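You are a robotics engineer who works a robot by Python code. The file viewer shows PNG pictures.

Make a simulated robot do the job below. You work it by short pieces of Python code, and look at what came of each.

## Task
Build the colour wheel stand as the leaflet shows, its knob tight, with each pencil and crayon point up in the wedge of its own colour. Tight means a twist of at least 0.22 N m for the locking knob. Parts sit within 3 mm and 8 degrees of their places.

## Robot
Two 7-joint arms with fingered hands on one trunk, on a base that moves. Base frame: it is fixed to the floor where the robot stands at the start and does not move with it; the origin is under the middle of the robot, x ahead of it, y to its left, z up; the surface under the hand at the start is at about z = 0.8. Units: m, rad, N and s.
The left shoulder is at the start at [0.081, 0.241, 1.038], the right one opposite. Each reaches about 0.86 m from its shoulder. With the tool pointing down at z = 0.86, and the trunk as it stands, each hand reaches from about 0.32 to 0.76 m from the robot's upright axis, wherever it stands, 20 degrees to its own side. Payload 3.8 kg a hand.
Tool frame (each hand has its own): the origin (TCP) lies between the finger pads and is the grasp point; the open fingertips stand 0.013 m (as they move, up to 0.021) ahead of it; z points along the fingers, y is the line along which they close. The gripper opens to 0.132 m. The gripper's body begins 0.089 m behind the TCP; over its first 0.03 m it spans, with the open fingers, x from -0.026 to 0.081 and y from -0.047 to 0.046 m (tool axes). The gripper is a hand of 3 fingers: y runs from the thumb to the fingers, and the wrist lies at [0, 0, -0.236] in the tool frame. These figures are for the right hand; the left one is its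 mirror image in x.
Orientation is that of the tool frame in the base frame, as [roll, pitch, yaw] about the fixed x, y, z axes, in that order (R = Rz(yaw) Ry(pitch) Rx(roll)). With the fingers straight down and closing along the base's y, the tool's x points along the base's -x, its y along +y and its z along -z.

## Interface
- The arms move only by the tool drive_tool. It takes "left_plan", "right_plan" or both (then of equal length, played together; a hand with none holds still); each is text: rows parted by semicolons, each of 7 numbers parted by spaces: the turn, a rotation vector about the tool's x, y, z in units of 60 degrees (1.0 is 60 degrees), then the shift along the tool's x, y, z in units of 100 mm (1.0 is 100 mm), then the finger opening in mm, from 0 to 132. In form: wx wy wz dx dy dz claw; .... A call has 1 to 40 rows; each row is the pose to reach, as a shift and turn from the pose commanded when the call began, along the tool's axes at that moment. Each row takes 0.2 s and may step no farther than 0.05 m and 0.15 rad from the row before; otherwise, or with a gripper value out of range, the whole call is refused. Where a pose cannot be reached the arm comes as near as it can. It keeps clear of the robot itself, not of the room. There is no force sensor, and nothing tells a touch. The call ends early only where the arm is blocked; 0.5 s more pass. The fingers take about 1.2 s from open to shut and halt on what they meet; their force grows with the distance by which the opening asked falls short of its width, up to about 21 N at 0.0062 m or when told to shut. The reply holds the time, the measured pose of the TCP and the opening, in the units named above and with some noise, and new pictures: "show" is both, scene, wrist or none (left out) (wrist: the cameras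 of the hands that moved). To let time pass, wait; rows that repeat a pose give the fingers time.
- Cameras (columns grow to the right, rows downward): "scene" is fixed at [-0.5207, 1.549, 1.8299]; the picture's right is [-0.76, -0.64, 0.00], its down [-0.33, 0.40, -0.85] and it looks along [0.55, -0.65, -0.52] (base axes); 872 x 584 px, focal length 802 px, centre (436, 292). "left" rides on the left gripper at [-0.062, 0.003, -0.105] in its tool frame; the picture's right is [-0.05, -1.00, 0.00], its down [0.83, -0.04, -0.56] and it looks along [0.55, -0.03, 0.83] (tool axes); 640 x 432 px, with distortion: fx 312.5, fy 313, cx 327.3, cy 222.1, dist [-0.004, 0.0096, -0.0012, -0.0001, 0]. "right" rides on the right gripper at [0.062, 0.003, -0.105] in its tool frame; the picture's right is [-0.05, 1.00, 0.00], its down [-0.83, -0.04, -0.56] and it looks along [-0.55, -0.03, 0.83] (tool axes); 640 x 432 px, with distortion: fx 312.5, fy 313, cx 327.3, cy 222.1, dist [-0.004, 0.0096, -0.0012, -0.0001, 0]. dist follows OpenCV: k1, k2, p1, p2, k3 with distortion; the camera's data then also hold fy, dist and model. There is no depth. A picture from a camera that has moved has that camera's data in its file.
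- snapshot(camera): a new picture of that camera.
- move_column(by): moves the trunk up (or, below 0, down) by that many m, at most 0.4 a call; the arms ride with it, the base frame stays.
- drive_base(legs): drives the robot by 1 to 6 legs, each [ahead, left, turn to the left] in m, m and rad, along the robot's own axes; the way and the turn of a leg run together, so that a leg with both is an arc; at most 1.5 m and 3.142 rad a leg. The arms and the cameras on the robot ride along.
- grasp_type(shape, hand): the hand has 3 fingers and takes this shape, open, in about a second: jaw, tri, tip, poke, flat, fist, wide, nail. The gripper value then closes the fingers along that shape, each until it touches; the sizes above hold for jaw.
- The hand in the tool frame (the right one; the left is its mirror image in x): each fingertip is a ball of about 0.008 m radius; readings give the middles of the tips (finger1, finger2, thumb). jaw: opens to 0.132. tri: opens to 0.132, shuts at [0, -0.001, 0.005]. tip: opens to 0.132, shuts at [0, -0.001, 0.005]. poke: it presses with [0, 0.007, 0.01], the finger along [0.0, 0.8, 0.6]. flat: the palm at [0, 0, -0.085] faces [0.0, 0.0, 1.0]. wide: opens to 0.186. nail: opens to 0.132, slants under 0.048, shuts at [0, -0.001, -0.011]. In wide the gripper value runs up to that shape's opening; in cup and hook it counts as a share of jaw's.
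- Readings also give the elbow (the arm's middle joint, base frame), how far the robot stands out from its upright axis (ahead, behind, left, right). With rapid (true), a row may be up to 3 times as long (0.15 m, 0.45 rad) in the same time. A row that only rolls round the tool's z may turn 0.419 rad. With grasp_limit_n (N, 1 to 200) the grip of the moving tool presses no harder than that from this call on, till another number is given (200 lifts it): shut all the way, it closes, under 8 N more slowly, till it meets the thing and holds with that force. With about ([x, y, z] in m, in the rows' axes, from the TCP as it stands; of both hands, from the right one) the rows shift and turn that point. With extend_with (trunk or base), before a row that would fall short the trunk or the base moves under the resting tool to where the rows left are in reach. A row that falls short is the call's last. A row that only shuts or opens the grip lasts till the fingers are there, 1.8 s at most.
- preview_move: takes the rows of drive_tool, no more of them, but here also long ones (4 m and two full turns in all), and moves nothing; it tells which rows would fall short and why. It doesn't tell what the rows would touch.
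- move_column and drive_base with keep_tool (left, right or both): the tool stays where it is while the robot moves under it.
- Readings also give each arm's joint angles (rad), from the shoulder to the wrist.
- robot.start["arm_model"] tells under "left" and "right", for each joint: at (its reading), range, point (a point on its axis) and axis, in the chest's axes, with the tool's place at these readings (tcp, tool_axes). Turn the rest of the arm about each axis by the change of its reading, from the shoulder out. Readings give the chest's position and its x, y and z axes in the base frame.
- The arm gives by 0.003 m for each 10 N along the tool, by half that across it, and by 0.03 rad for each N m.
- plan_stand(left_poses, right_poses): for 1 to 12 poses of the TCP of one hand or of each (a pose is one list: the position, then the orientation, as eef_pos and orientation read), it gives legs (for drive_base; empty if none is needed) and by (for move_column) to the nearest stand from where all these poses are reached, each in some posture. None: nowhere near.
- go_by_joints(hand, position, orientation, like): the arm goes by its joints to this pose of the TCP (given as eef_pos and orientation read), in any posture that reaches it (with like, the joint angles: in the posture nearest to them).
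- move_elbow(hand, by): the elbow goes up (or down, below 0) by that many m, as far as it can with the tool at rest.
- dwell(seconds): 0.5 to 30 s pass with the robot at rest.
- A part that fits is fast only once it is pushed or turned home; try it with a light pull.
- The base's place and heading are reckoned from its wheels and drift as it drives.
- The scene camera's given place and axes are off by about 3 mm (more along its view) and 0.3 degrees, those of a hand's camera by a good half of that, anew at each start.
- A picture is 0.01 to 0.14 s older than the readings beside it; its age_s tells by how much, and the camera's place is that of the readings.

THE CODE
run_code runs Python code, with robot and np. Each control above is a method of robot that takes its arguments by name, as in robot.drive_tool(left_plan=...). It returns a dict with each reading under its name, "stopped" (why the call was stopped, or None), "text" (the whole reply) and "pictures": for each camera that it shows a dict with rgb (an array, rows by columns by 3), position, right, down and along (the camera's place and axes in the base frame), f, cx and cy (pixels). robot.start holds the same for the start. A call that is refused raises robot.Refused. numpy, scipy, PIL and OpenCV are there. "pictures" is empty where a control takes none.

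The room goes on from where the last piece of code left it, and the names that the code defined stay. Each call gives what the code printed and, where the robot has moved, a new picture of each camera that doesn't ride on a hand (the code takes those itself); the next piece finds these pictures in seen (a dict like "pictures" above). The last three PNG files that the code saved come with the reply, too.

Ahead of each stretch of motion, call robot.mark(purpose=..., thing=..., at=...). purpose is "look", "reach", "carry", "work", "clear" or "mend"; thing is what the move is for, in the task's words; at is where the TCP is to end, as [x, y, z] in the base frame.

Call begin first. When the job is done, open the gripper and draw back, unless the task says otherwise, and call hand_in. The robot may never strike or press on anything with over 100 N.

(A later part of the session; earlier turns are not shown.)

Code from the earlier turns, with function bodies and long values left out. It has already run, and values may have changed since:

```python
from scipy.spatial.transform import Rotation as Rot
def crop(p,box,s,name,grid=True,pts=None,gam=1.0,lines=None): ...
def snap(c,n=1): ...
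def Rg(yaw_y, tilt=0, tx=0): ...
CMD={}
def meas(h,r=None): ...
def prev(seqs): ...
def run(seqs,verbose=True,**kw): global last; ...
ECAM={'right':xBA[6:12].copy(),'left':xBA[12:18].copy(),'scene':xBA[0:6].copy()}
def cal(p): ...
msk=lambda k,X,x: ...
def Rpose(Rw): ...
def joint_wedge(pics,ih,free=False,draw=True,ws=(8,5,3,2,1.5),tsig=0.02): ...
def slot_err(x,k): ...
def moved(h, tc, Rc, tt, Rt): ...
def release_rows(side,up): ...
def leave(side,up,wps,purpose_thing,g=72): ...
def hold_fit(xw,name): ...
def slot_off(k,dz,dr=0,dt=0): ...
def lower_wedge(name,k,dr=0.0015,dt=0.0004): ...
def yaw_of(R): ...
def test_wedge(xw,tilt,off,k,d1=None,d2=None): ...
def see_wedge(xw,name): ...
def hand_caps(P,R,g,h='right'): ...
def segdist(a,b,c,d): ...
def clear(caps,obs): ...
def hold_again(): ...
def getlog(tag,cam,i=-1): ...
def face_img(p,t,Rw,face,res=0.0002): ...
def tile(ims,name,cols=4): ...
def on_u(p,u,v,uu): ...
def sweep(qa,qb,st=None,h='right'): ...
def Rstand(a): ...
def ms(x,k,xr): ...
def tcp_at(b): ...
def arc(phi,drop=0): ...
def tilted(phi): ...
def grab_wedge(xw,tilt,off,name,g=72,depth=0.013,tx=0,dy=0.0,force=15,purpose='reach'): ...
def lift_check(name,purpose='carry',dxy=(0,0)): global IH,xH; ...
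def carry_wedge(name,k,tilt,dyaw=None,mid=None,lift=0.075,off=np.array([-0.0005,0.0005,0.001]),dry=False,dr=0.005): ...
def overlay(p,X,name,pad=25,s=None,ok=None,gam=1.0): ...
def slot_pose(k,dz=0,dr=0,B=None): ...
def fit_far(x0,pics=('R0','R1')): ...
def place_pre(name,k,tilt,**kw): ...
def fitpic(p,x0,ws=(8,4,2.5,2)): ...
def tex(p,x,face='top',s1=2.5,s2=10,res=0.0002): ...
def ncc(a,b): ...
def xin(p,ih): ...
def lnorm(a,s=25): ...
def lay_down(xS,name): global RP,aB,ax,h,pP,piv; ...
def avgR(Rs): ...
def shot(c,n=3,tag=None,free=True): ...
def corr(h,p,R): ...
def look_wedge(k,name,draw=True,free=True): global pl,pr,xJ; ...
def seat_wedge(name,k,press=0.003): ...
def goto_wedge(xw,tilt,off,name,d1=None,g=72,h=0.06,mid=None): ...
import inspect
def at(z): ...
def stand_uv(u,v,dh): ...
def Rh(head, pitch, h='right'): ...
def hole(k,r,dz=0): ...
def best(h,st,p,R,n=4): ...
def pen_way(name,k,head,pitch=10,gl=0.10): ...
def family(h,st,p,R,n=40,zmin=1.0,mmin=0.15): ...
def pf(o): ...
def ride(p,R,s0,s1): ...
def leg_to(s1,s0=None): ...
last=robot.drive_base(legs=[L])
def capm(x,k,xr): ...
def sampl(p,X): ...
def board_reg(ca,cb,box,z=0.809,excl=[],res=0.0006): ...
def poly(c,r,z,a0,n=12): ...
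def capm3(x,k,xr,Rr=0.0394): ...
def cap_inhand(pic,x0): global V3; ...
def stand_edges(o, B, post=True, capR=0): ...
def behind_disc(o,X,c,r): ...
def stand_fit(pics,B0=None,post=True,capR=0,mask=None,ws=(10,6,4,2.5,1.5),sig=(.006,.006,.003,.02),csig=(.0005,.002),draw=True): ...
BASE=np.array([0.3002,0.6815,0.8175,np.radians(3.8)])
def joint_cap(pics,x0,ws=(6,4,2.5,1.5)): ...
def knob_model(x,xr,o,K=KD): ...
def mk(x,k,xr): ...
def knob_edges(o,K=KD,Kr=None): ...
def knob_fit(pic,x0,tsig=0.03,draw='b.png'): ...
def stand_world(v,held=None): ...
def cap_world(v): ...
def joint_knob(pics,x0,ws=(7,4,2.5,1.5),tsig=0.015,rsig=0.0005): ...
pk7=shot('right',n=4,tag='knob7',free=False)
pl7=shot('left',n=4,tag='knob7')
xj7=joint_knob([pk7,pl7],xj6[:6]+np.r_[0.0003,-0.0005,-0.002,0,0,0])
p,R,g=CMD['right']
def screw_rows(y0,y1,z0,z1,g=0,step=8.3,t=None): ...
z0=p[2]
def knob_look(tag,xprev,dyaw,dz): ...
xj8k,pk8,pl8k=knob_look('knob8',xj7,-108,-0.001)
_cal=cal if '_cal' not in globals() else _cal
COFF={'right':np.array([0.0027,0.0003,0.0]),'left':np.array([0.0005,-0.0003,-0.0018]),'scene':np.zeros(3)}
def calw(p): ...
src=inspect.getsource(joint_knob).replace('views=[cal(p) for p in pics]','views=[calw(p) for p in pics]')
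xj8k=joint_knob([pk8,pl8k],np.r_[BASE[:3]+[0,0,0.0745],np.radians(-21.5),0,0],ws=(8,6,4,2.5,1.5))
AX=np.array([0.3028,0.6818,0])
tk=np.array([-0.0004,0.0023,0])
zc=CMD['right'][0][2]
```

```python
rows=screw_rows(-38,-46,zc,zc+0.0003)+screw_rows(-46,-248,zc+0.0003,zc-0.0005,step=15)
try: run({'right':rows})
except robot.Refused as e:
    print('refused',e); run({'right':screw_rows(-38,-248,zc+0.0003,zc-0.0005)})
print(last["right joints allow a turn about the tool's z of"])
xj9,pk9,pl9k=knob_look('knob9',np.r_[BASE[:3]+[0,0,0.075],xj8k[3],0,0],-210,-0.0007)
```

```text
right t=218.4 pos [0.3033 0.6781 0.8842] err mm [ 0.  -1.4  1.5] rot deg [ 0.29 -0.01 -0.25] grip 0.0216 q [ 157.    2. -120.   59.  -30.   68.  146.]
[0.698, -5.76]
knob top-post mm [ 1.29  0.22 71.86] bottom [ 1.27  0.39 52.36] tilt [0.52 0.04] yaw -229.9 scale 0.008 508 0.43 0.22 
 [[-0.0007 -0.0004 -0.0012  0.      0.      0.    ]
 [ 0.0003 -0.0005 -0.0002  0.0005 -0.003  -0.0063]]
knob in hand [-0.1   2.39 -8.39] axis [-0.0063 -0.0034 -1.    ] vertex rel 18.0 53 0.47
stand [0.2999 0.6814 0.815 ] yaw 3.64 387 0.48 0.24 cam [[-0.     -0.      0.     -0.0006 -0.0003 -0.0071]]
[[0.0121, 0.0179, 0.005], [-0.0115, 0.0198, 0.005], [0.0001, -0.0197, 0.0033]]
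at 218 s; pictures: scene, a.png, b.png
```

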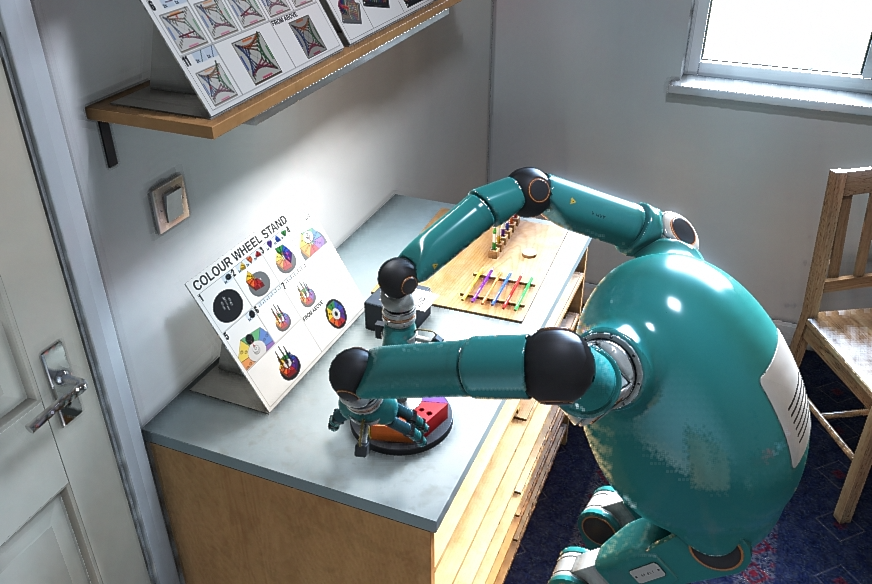

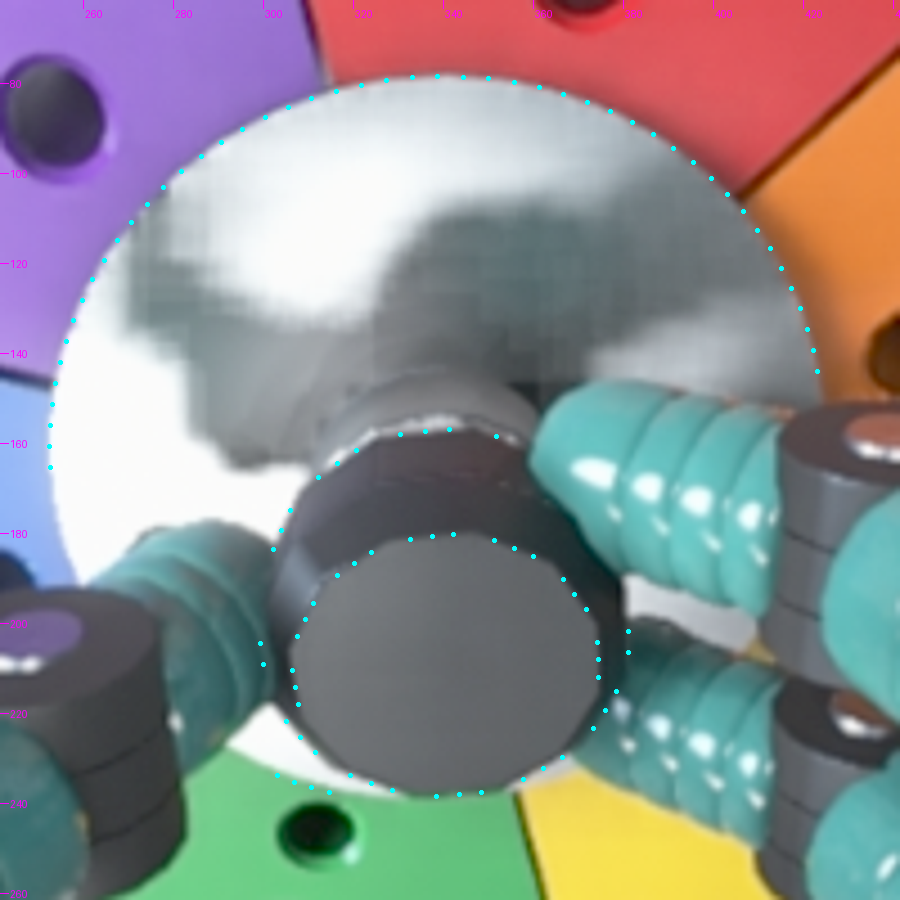

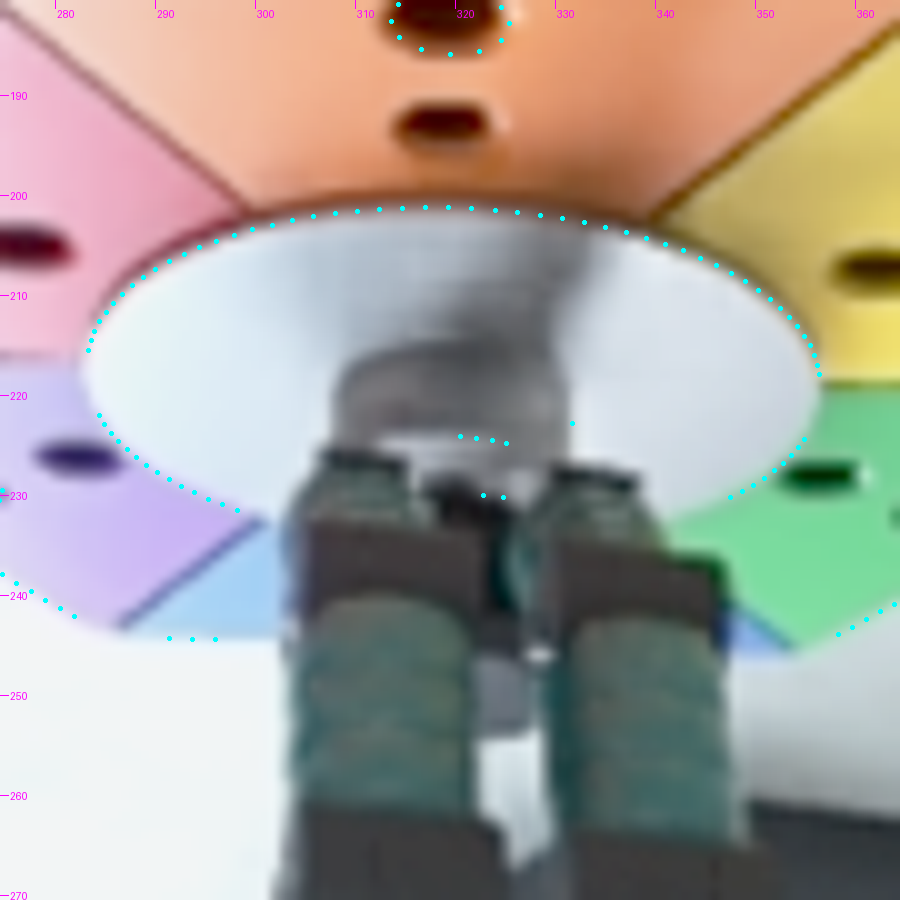

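```python
def restroke(y_now,y_back,y_end,z_grip,dz,step=20):
    p,R,g=CMD['right']
    rows=[(p,R,42)]+screw_rows(y_now,y_now+8,p[2],p[2]+0.0005,g=42)+screw_rows(y_now+8,y_back,p[2]+0.0005,z_grip,g=42,step=23)
    rows.append((rows[-1][0],rows[-1][1],42)); rows.append((rows[-1][0],rows[-1][1],0))
    rows+=screw_rows(y_back,y_back-8,z_grip,z_grip-0.0003)+screw_rows(y_back-8,y_end,z_grip-0.0003,z_grip-0.0003-dz,step=step)
    return rows
rows=restroke(-248,55,-275,0.8862,0.0014); print(len(rows)); prev({'right':rows})
robot.mark(purpose='work',thing='locking knob',at=list(rows[-1][0]))
run({'right':rows}); print(last["right joints allow a turn about the tool's z of"])
xj10,pk10,pl10k=knob_look('knob10',np.r_[BASE[:3]+[0,0,0.0725],xj9[3],0,0],-330,0)
```

```text
35
rows 35 | right hand would fall short: row 10, 11, 12, 13, 14, 15, 16, 17, 18, 19, 20, 21, 22, 23, 24, 25 (row 10: joint 1, 3, 7 at its end (1 is at the shoulder); short by 0.001 m and 2.182 rad; another posture of the arm reaches the last pose; with extend_with the robot looks for a place from which the rows are in reach)
right fingertips at the last pose, as now bent (base frame): [[0.292, 0.699, 0.88], [0.316, 0.699, 0.88], [0.301, 0.661, 0.881]]
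right t=227.6 pos [0.3023 0.6801 0.8853] err mm [0.1 0.6 0.8] rot deg [-0.02  0.17 -0.36] grip 0.023 q [ 158.    1. -122.   58.  -28.   68.  172.]
[0.175, -6.283]
knob top-post mm [ 0.01 -0.21 73.09] bottom [ 0.04 -0.12 53.59] tilt [ 0.28 -0.1 ] yaw -559.2 scale -0.014 538 0.43 0.22 
 [[ 0.     -0.0008 -0.0023  0.0001  0.      0.    ]
 [ 0.0001 -0.0006 -0.0003  0.0001 -0.0023 -0.0059]]
knob in hand [ 0.56  1.72 -7.19] axis [-0.0067 -0.0083 -0.9999] vertex rel 16.2 51 0.24
stand [0.2999 0.6815 0.815 ] yaw 3.66 384 0.48 0.23 cam [[-0.     -0.      0.     -0.0007 -0.0003 -0.007 ]]
[[0.0115, 0.0184, 0.0042], [-0.0119, 0.0185, 0.0047], [0.0001, -0.0197, 0.0033]]
at 228 s; pictures: scene, a.png, b.png
```

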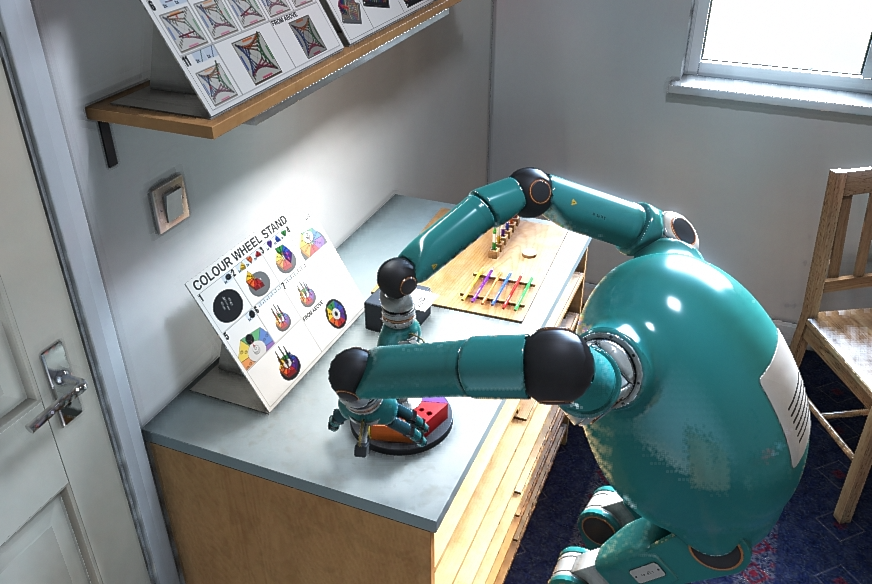

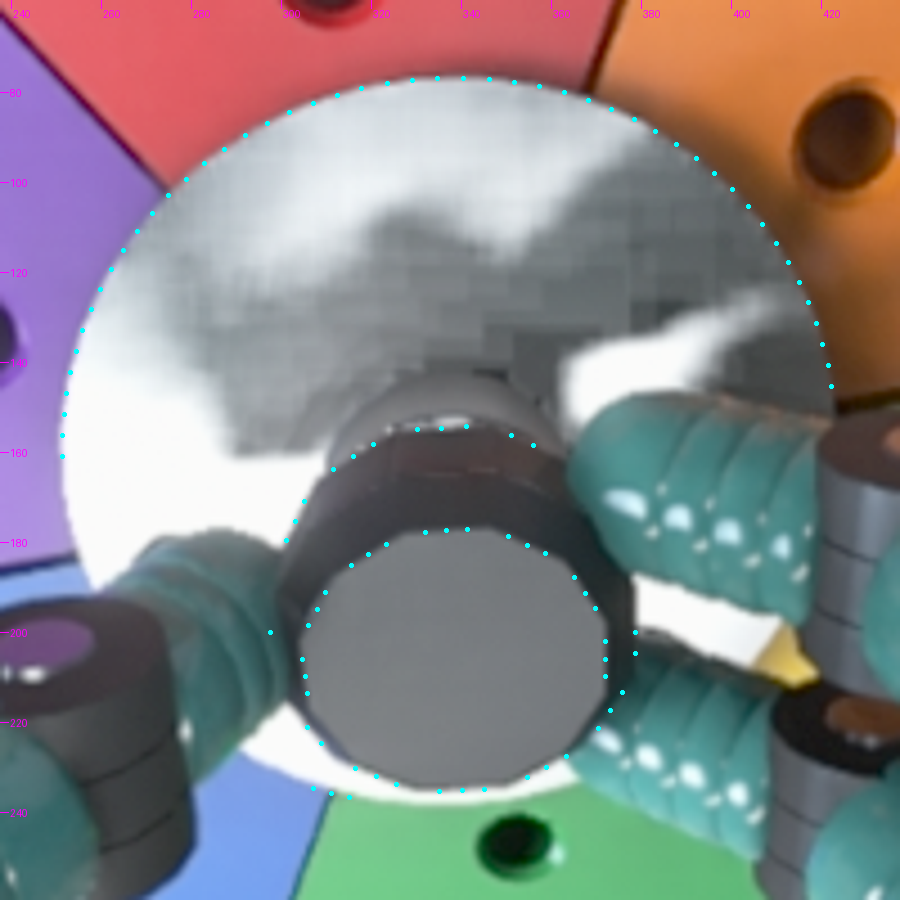

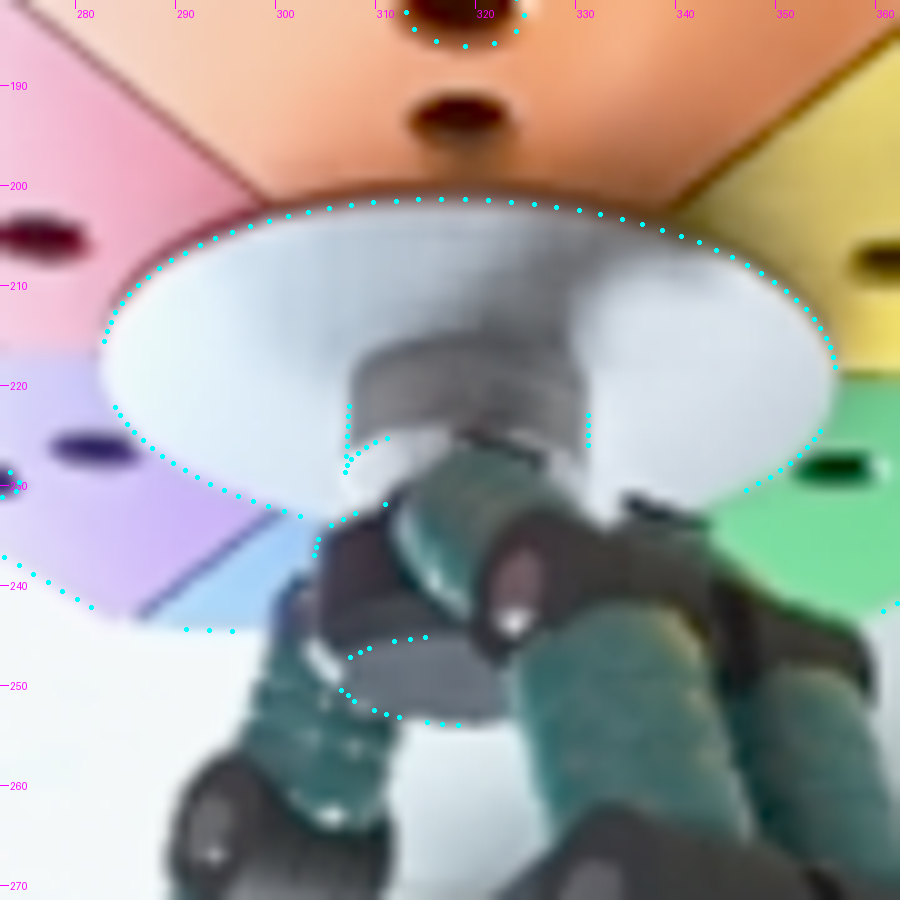

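```python
print(last['stopped'],last['text'][:60])
def rows_txt(h,seq,start=None):
    p0,R0_,_=start or CMD[h]; out=[]; wp=np.zeros(3)
    for p,R,g in seq:
        w=Rot.from_matrix(R0_.T@R).as_rotvec(); n=np.linalg.norm(w)
        if n>1e-6:
            w=min([w*(1+k*2*np.pi/n) for k in (-1,0,1)],key=lambda a:np.linalg.norm(a-wp))
        wp=w; d=R0_.T@(p-p0)/0.1
        out.append(' '.join('%.5f'%x for x in np.r_[w/np.radians(60),d])+' %.1f'%np.clip(g,0,132))
    return '; '.join(out)
rows=restroke(-275,56,-272,0.8852,0.0012); r=prev({'right':rows})
if 'every row' in r['text']:
    robot.mark(purpose='work',thing='locking knob',at=list(rows[-1][0]))
    run({'right':rows}); print(last["right joints allow a turn about the tool's z of"])
    xj11,pk11,pl11k=knob_look('knob11',np.r_[BASE[:3]+[0,0,0.072],xj10[3],0,0],-328,0)
```

```text
None clock: 227.6
left_eef_pos: [0.2001, 0.8448, 0.9445]
left_ori
rows 36 | every row is in reach
right fingertips at the last pose, as now bent (base frame): [[0.291, 0.699, 0.88], [0.315, 0.698, 0.879], [0.302, 0.661, 0.88]]
right t=237.0 pos [0.3012 0.6813 0.8837] err mm [-1.1  1.8  0. ] rot deg [ 0.04  0.23 -0.33] grip 0.0231 q [ 159.    1. -122.   59.  -27.   68.  169.]
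[0.349, -6.109]
knob top-post mm [ 0.08 -0.23 71.82] bottom [ 0.16 -0.1  52.33] tilt [ 0.38 -0.25] yaw -877.1 scale -0.012 521 0.43 0.21 
 [[ 0.0006 -0.001  -0.0008  0.0001  0.      0.    ]
 [ 0.0005 -0.0005 -0.0002  0.0004 -0.0031 -0.0063]]
knob in hand [-1.13  1.12 -6.59] axis [-0.0019 -0.0092 -1.    ] vertex rel 25.5 50 0.31
stand [0.3001 0.6814 0.815 ] yaw 3.61 382 0.48 0.24 cam [[-0.     -0.      0.     -0.0006 -0.0003 -0.0076]]
[[0.0117, 0.016, 0.0056], [-0.0129, 0.019, 0.0051], [0.0005, -0.0202, 0.0033]]
at 237 s; pictures: scene, a.png, b.png
```

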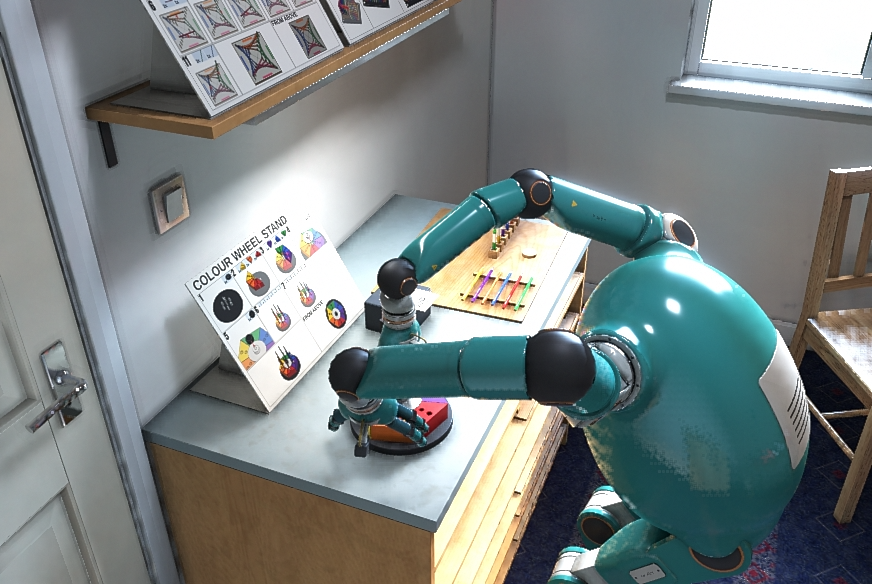

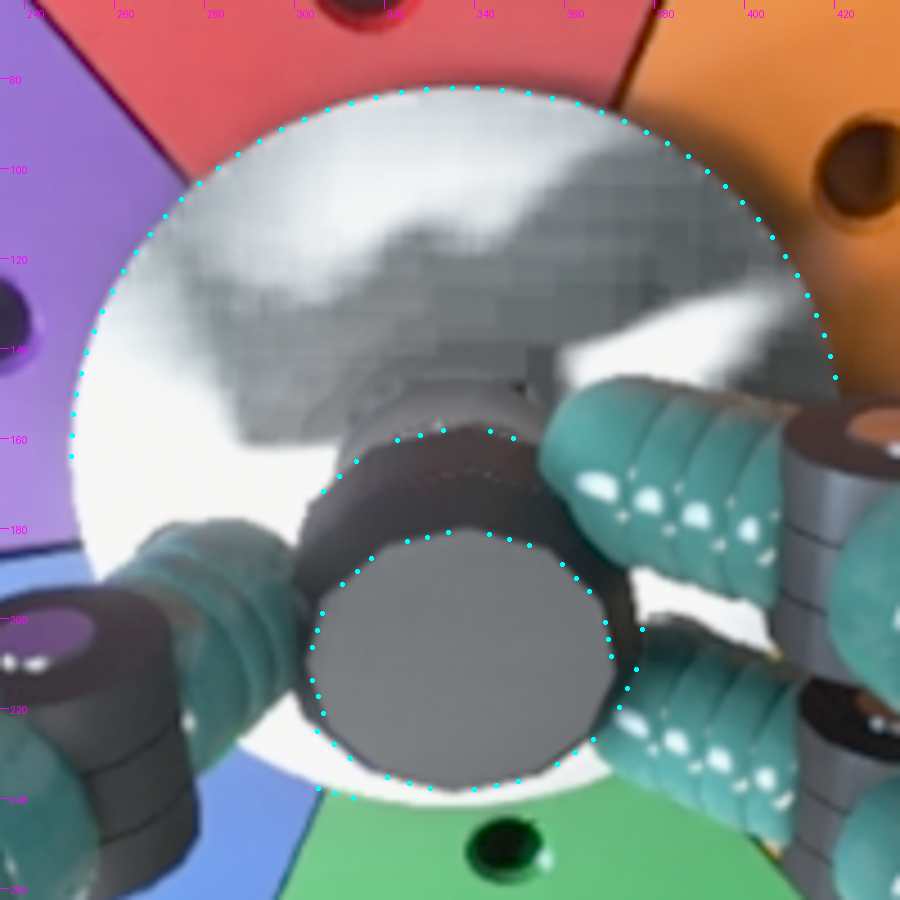

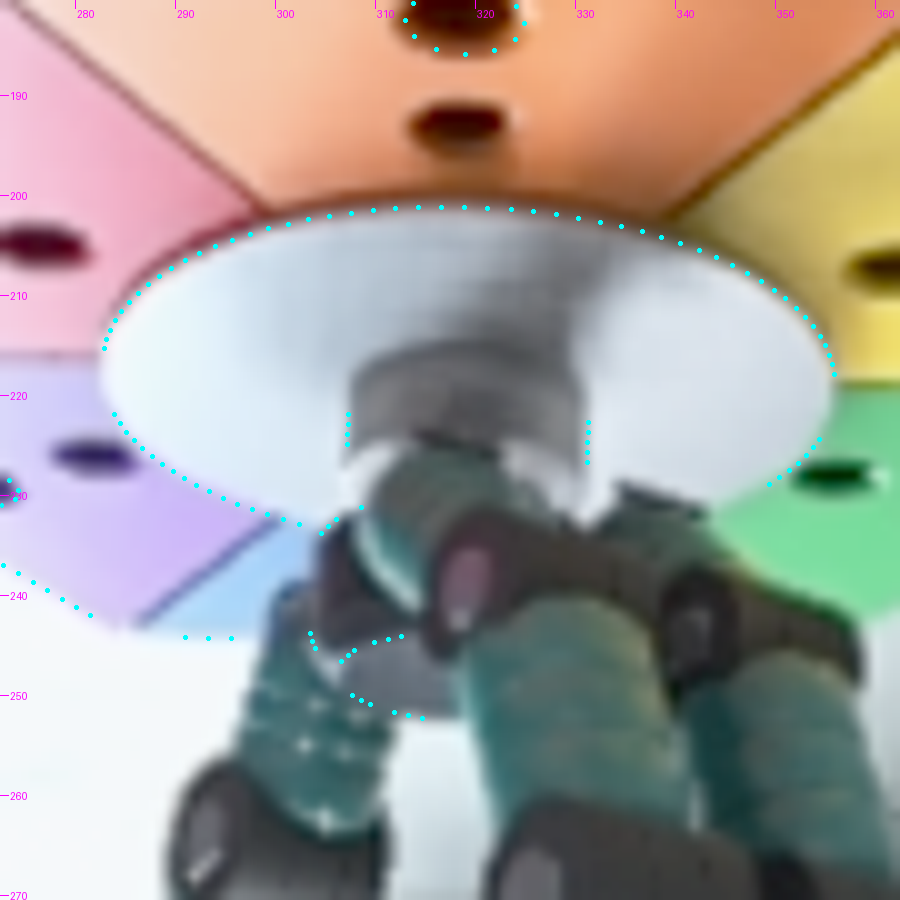

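```python
p,R,g=CMD['right']; zg=0.8845
rows=[(p,R,42)]+screw_rows(-272,-264,p[2],p[2]+0.0004,g=42)+screw_rows(-264,-142,p[2]+0.0004,zg,g=42,step=23)
robot.mark(purpose='work',thing='locking knob',at=list(rows[-1][0]))
run({'right':rows})
xj12,pk12,pl12k=knob_look('knob12',np.r_[BASE[:3]+[0,0,0.072],xj11[3],0,0],0,0)
pp=snap('left',10); crop(pp,(295,205,345,260),18,'c.png',gam=0.7)
```

```text
right t=239.9 pos [0.3044 0.6844 0.8837] err mm [-0.5  1.5 -0.8] rot deg [-0.1   0.04  0.03] grip 0.0431 q [ 146.    5. -101.   57.  -53.   77.   49.]
knob top-post mm [ 0.08  0.08 72.03] bottom [ 0.14  0.21 52.53] tilt [ 0.38 -0.2 ] yaw -876.9 scale -0.007 580 0.45 0.25 
 [[ 0.0017 -0.      0.0012  0.0002  0.      0.    ]
 [ 0.0003 -0.0003  0.0009 -0.0001 -0.002  -0.0043]]
knob in hand [ 1.21  3.77 -5.58] axis [-0.007   0.0084 -0.9999] vertex rel 14.9 57 0.41
stand [0.3009 0.6806 0.8148] yaw 3.71 397 0.52 0.25 cam [[ 0.     -0.      0.     -0.0007 -0.0005 -0.0039]]
[[0.0121, 0.0284, 0.005], [-0.0117, 0.0295, 0.0049], [0.0003, -0.0302, 0.004]]
at 240 s; pictures: scene, a.png, b.png, c.png
```

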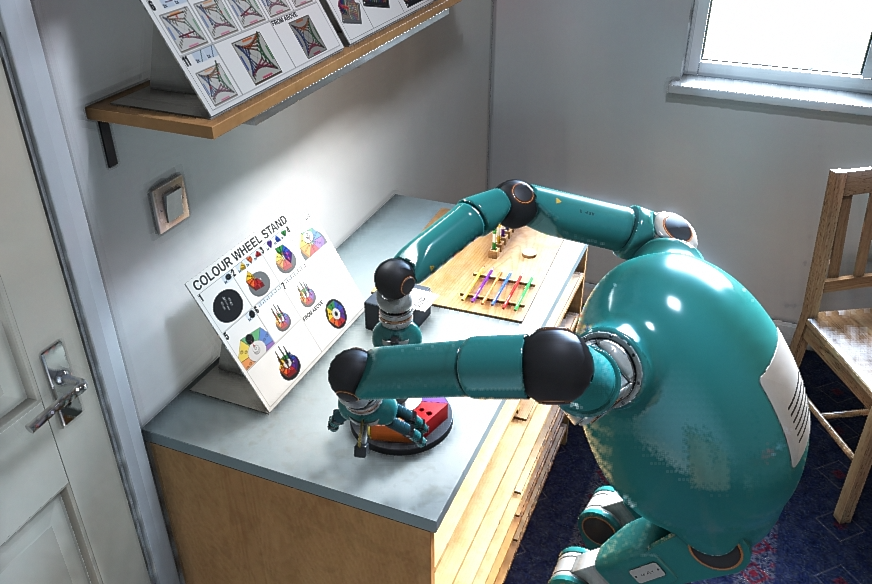

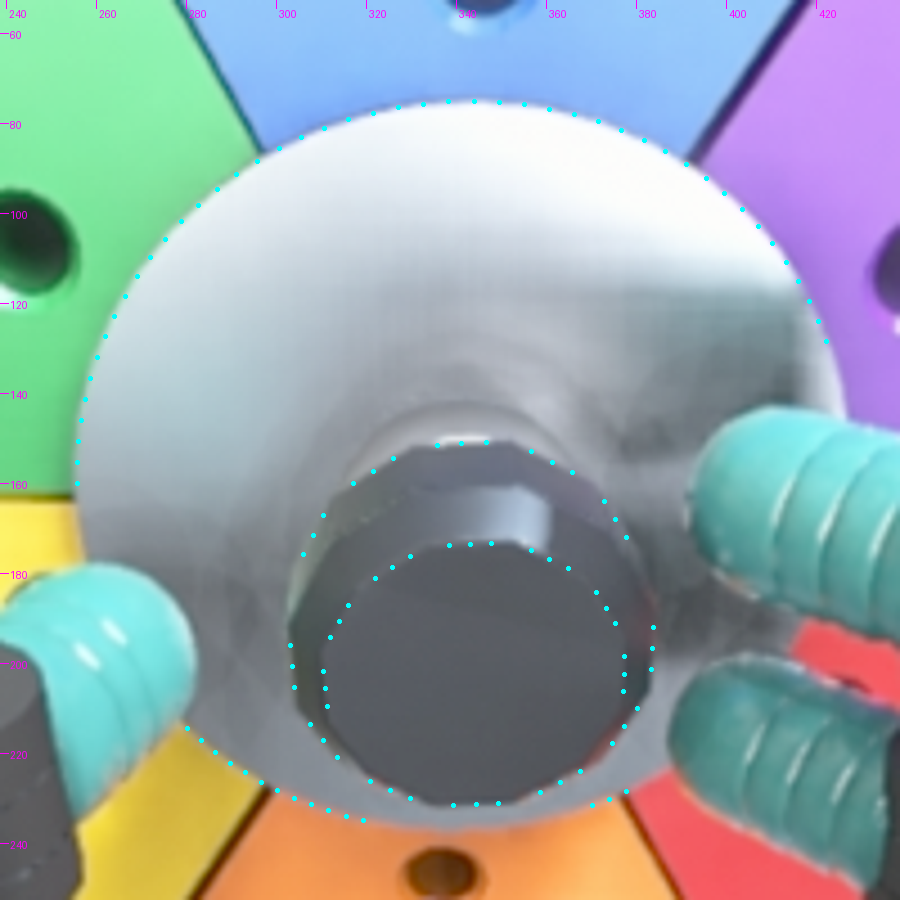

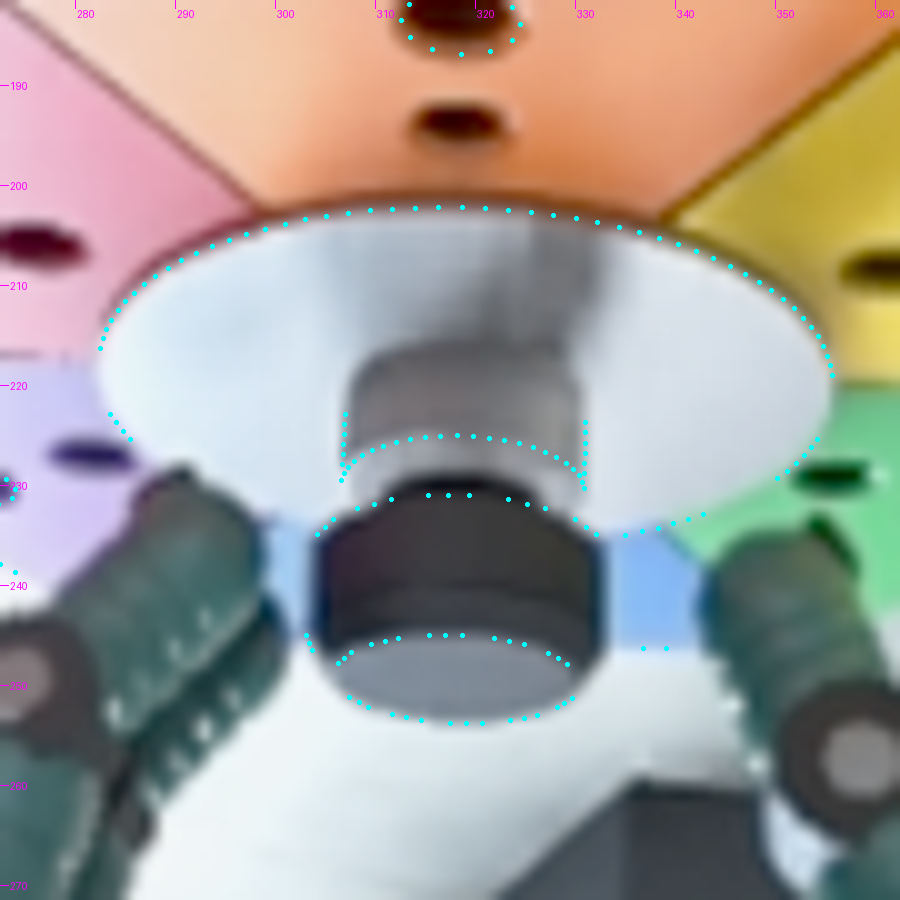

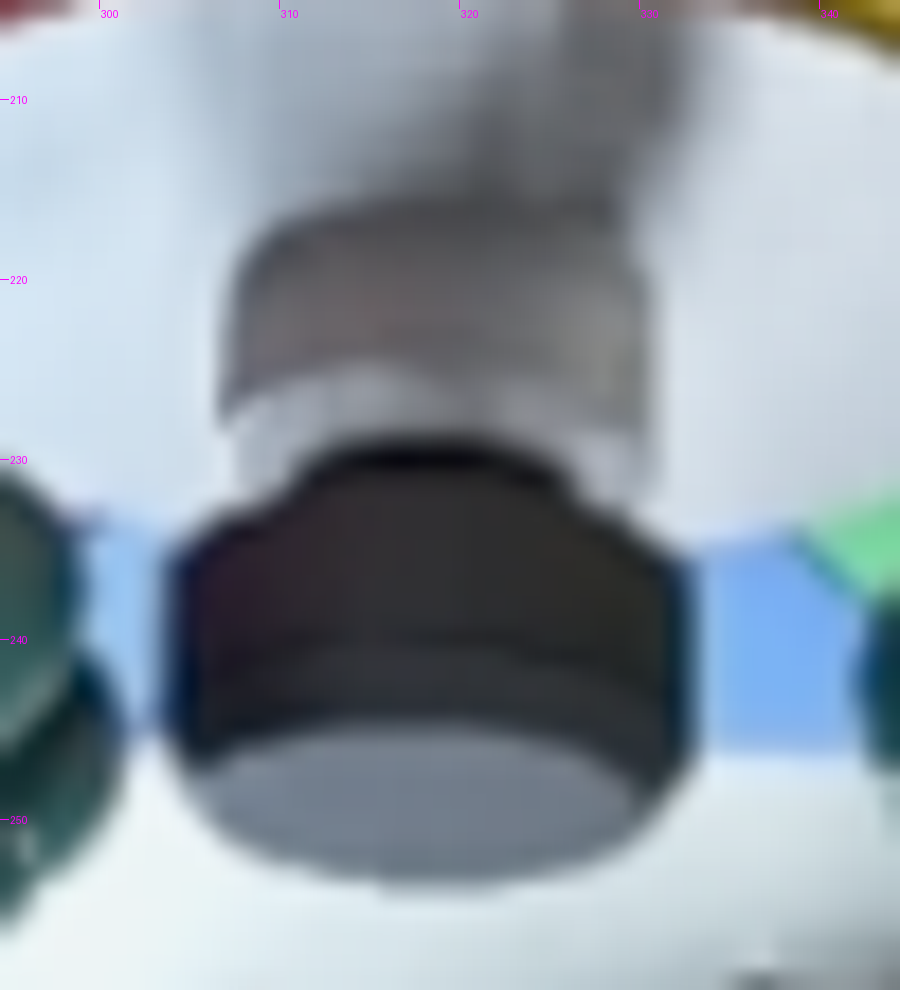

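```python
p,R,g=CMD['right']; p=p+R@np.array([0.0007,0.0010,0]); AX=p+R@tk; print(AX)
rows=[(p,R,42),(p,R,0),(p,R,0)]+screw_rows(-142,-167,p[2],p[2]-0.0006,step=5)
robot.mark(purpose='work',thing='locking knob',at=list(rows[-1][0]))
run({'right':rows})
xj13,pk13,pl13k=knob_look('knob13',np.r_[BASE[:3]+[0,0,0.072],xj12[3],0,0],-22,0)
```

```text
[0.3024 0.6806 0.8845]
right t=242.4 pos [0.3054 0.682  0.8829] err mm [ 0.6  1.2 -1. ] rot deg [-0.15  0.12 -0.01] grip 0.0236 q [ 148.    5. -104.   58.  -50.   75.   73.]
knob top-post mm [ 0.42 -0.36 71.8 ] bottom [ 0.43 -0.27 52.3 ] tilt [ 0.28 -0.03] yaw -901.4 scale -0.014 547 0.45 0.22 
 [[ 0.001  -0.0002 -0.001   0.      0.      0.    ]
 [ 0.0007 -0.0009 -0.0007  0.0003 -0.0043 -0.0045]]
knob in hand [ 0.09  2.2  -6.33] axis [ 0.0046  0.0023 -1.    ] vertex rel 15.6 50 0.47
stand [0.2995 0.6818 0.8149] yaw 3.59 391 0.5 0.24 cam [[-0.     -0.      0.     -0.0007 -0.0004 -0.0058]]
[[0.0127, 0.0187, 0.0049], [-0.012, 0.0179, 0.0044], [0.0002, -0.0194, 0.0029]]
at 242 s; pictures: scene, a.png, b.png
```

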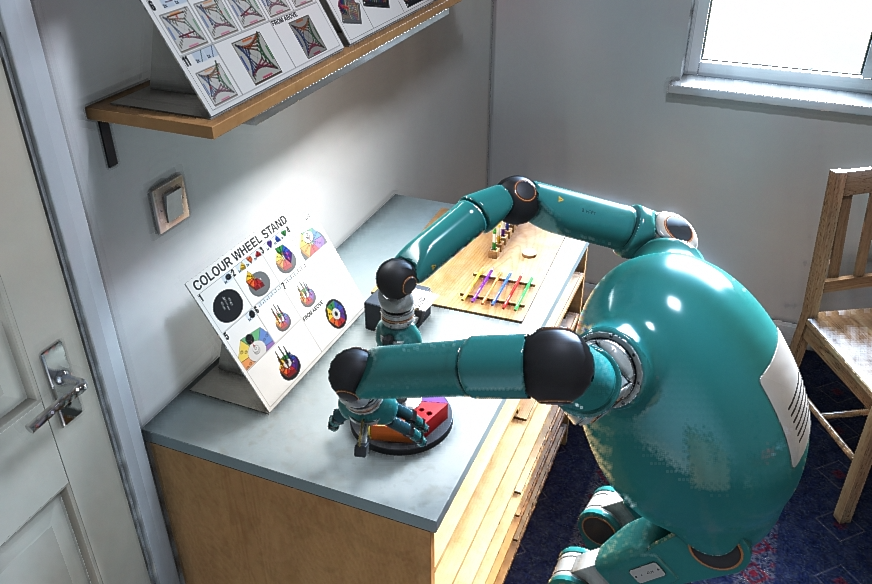

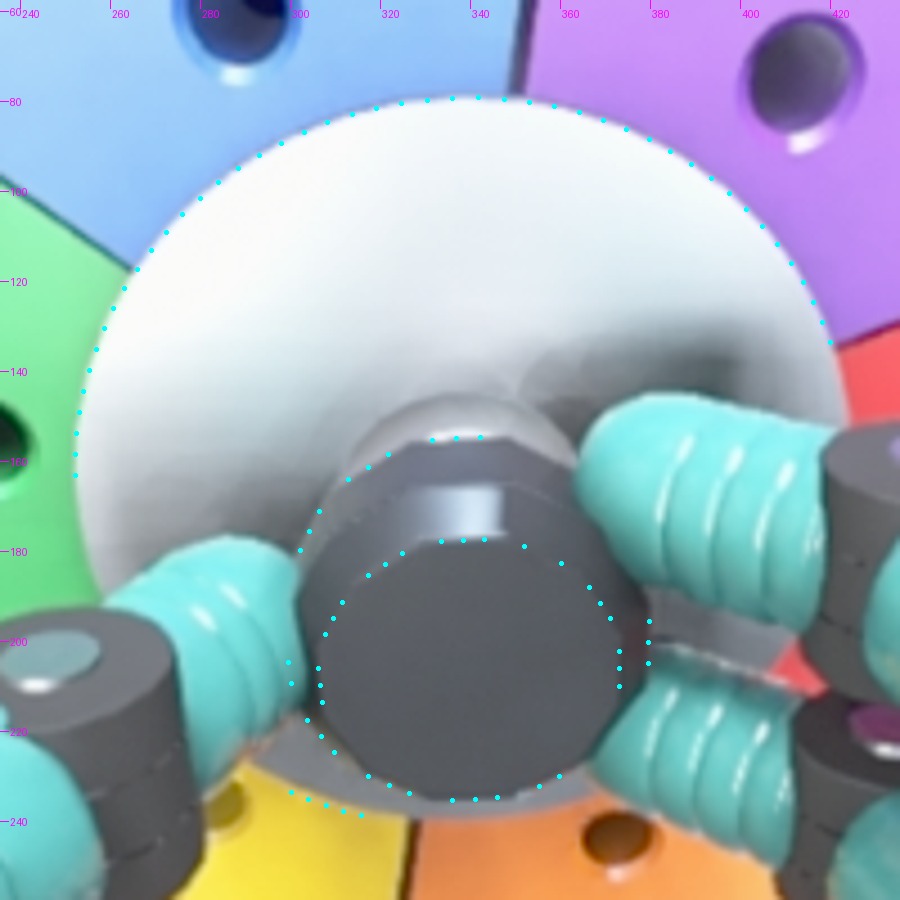

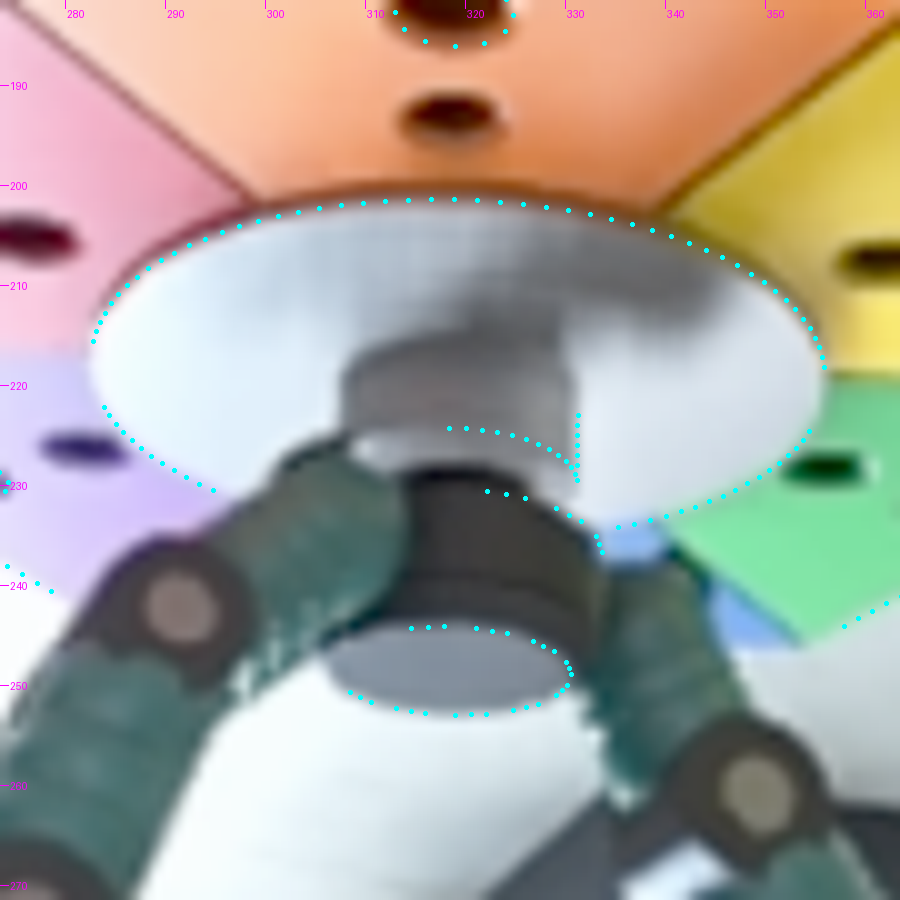

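```python
import io,contextlib
def quiet(f,*a,**k):
    with contextlib.redirect_stdout(io.StringIO()): return f(*a,**k)
def kcheck(tag,yaw_guess,ztop):
    a=shot('right',n=3,tag=tag,free=False); b=shot('left',n=3,tag=tag); P,R=meas('right')
    x,t,n,rel=quiet(knob_fit,a,np.r_[P+R@[0.0,0.002,-0.0062],np.radians(yaw_of(R)+yaw_guess),0,0],draw=None)
    xj=quiet(joint_knob,[a,b],np.r_[BASE[:3]+[0,0,ztop],x[3],0,0]); B=quiet(stand_fit,[b],post=False,capR=0.039,draw=False,ws=(6,4,2.5,1.5))
    print('  rel %.1f'%rel,'in hand',(t*1000).round(1),'top %.2f'%((xj[2]-BASE[2])*1000),'stand yaw %.2f'%np.degrees(B[3]),B[:2])
    return rel,xj[2]-BASE[2],np.degrees(B[3])
AX=np.array([0.3026,0.6812,0]); zc=CMD['right'][0][2]
robot.mark(purpose='work',thing='locking knob',at=[AX[0],AX[1],zc-0.001])
run({'right':screw_rows(-167,-175,zc,zc)+screw_rows(-175,-272,zc,zc-0.0004,step=17)})
rel,zt,sy=kcheck('k14',15.6,0.0715)
```

```text
right t=244.2 pos [0.3024 0.6801 0.8831] err mm [ 0.3  1.2 -0.4] rot deg [ 0.21 -0.01 -0.21] grip 0.024 q [ 158.    1. -121.   59.  -29.   68.  170.]
  rel 14.8 in hand [ 0.1  2.  -6.8] top 71.47 stand yaw 3.56 [0.2994 0.6818]
at 244 s; pictures: scene, a.png, b.png
```

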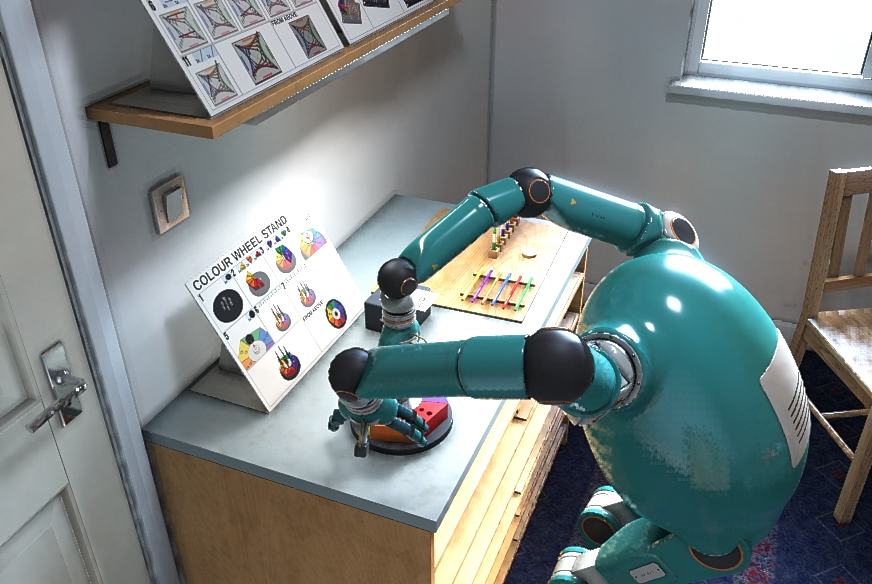

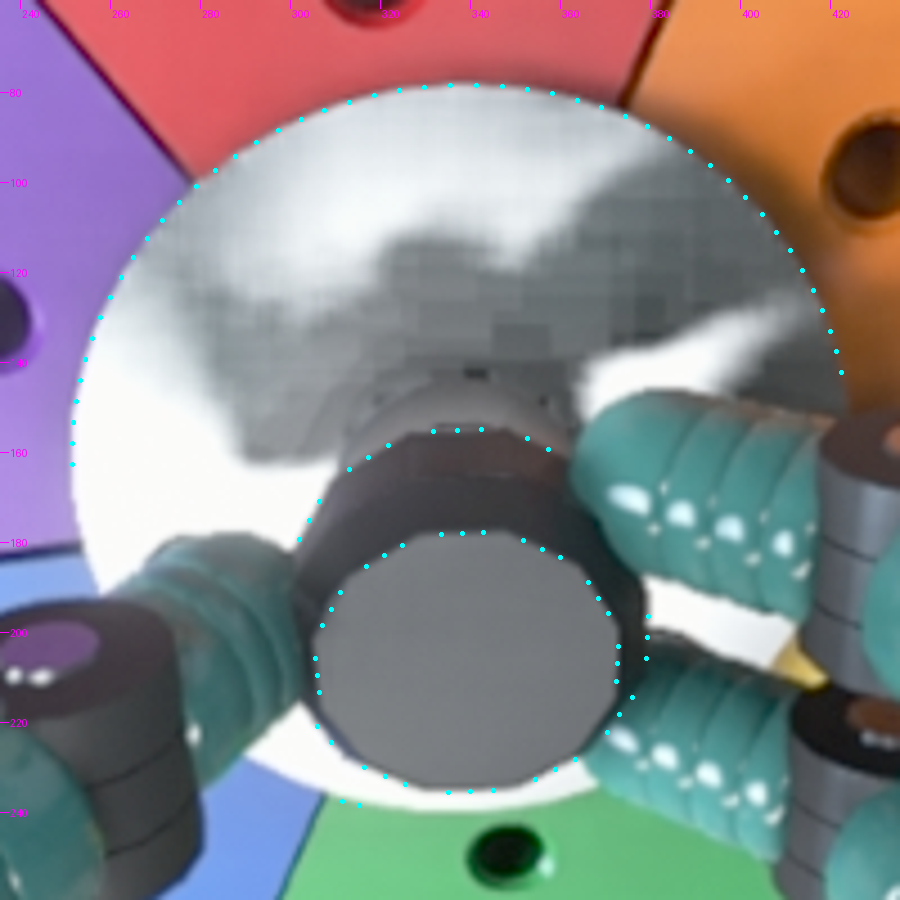

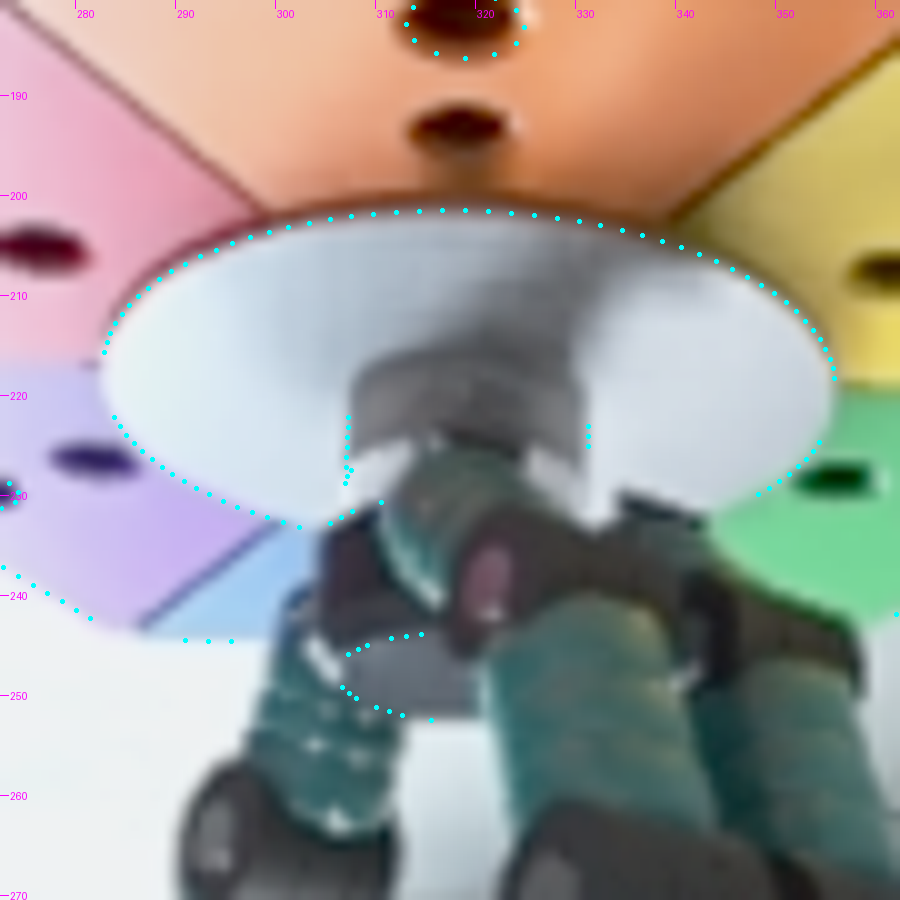

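```python
rows=restroke(-272,58,-107,0.8838,0.0005,step=18)
robot.mark(purpose='work',thing='locking knob',at=list(rows[-1][0]))
run({'right':rows}); rel,zt,sy=kcheck('k15',15,0.071)
if abs(rel-15)<3.5 and abs(sy-3.65)<0.8:
    zc=CMD['right'][0][2]; run({'right':screw_rows(-107,-115,zc,zc)+screw_rows(-115,-272,zc,zc-0.0006,step=18)}); rel,zt,sy=kcheck('k16',15,0.0704)
```

```text
right t=251.9 pos [0.3044 0.6818 0.8814] err mm [ 0.7 -1.5 -1.6] rot deg [-0.25  0.08 -0.19] grip 0.0243 q [145.   5. -97.  57. -58.  80.  16.]
  rel 19.6 in hand [-0.3  2.5 -7. ] top 71.02 stand yaw 3.61 [0.2994 0.6819]
at 252 s; pictures: scene, a.png, b.png
```

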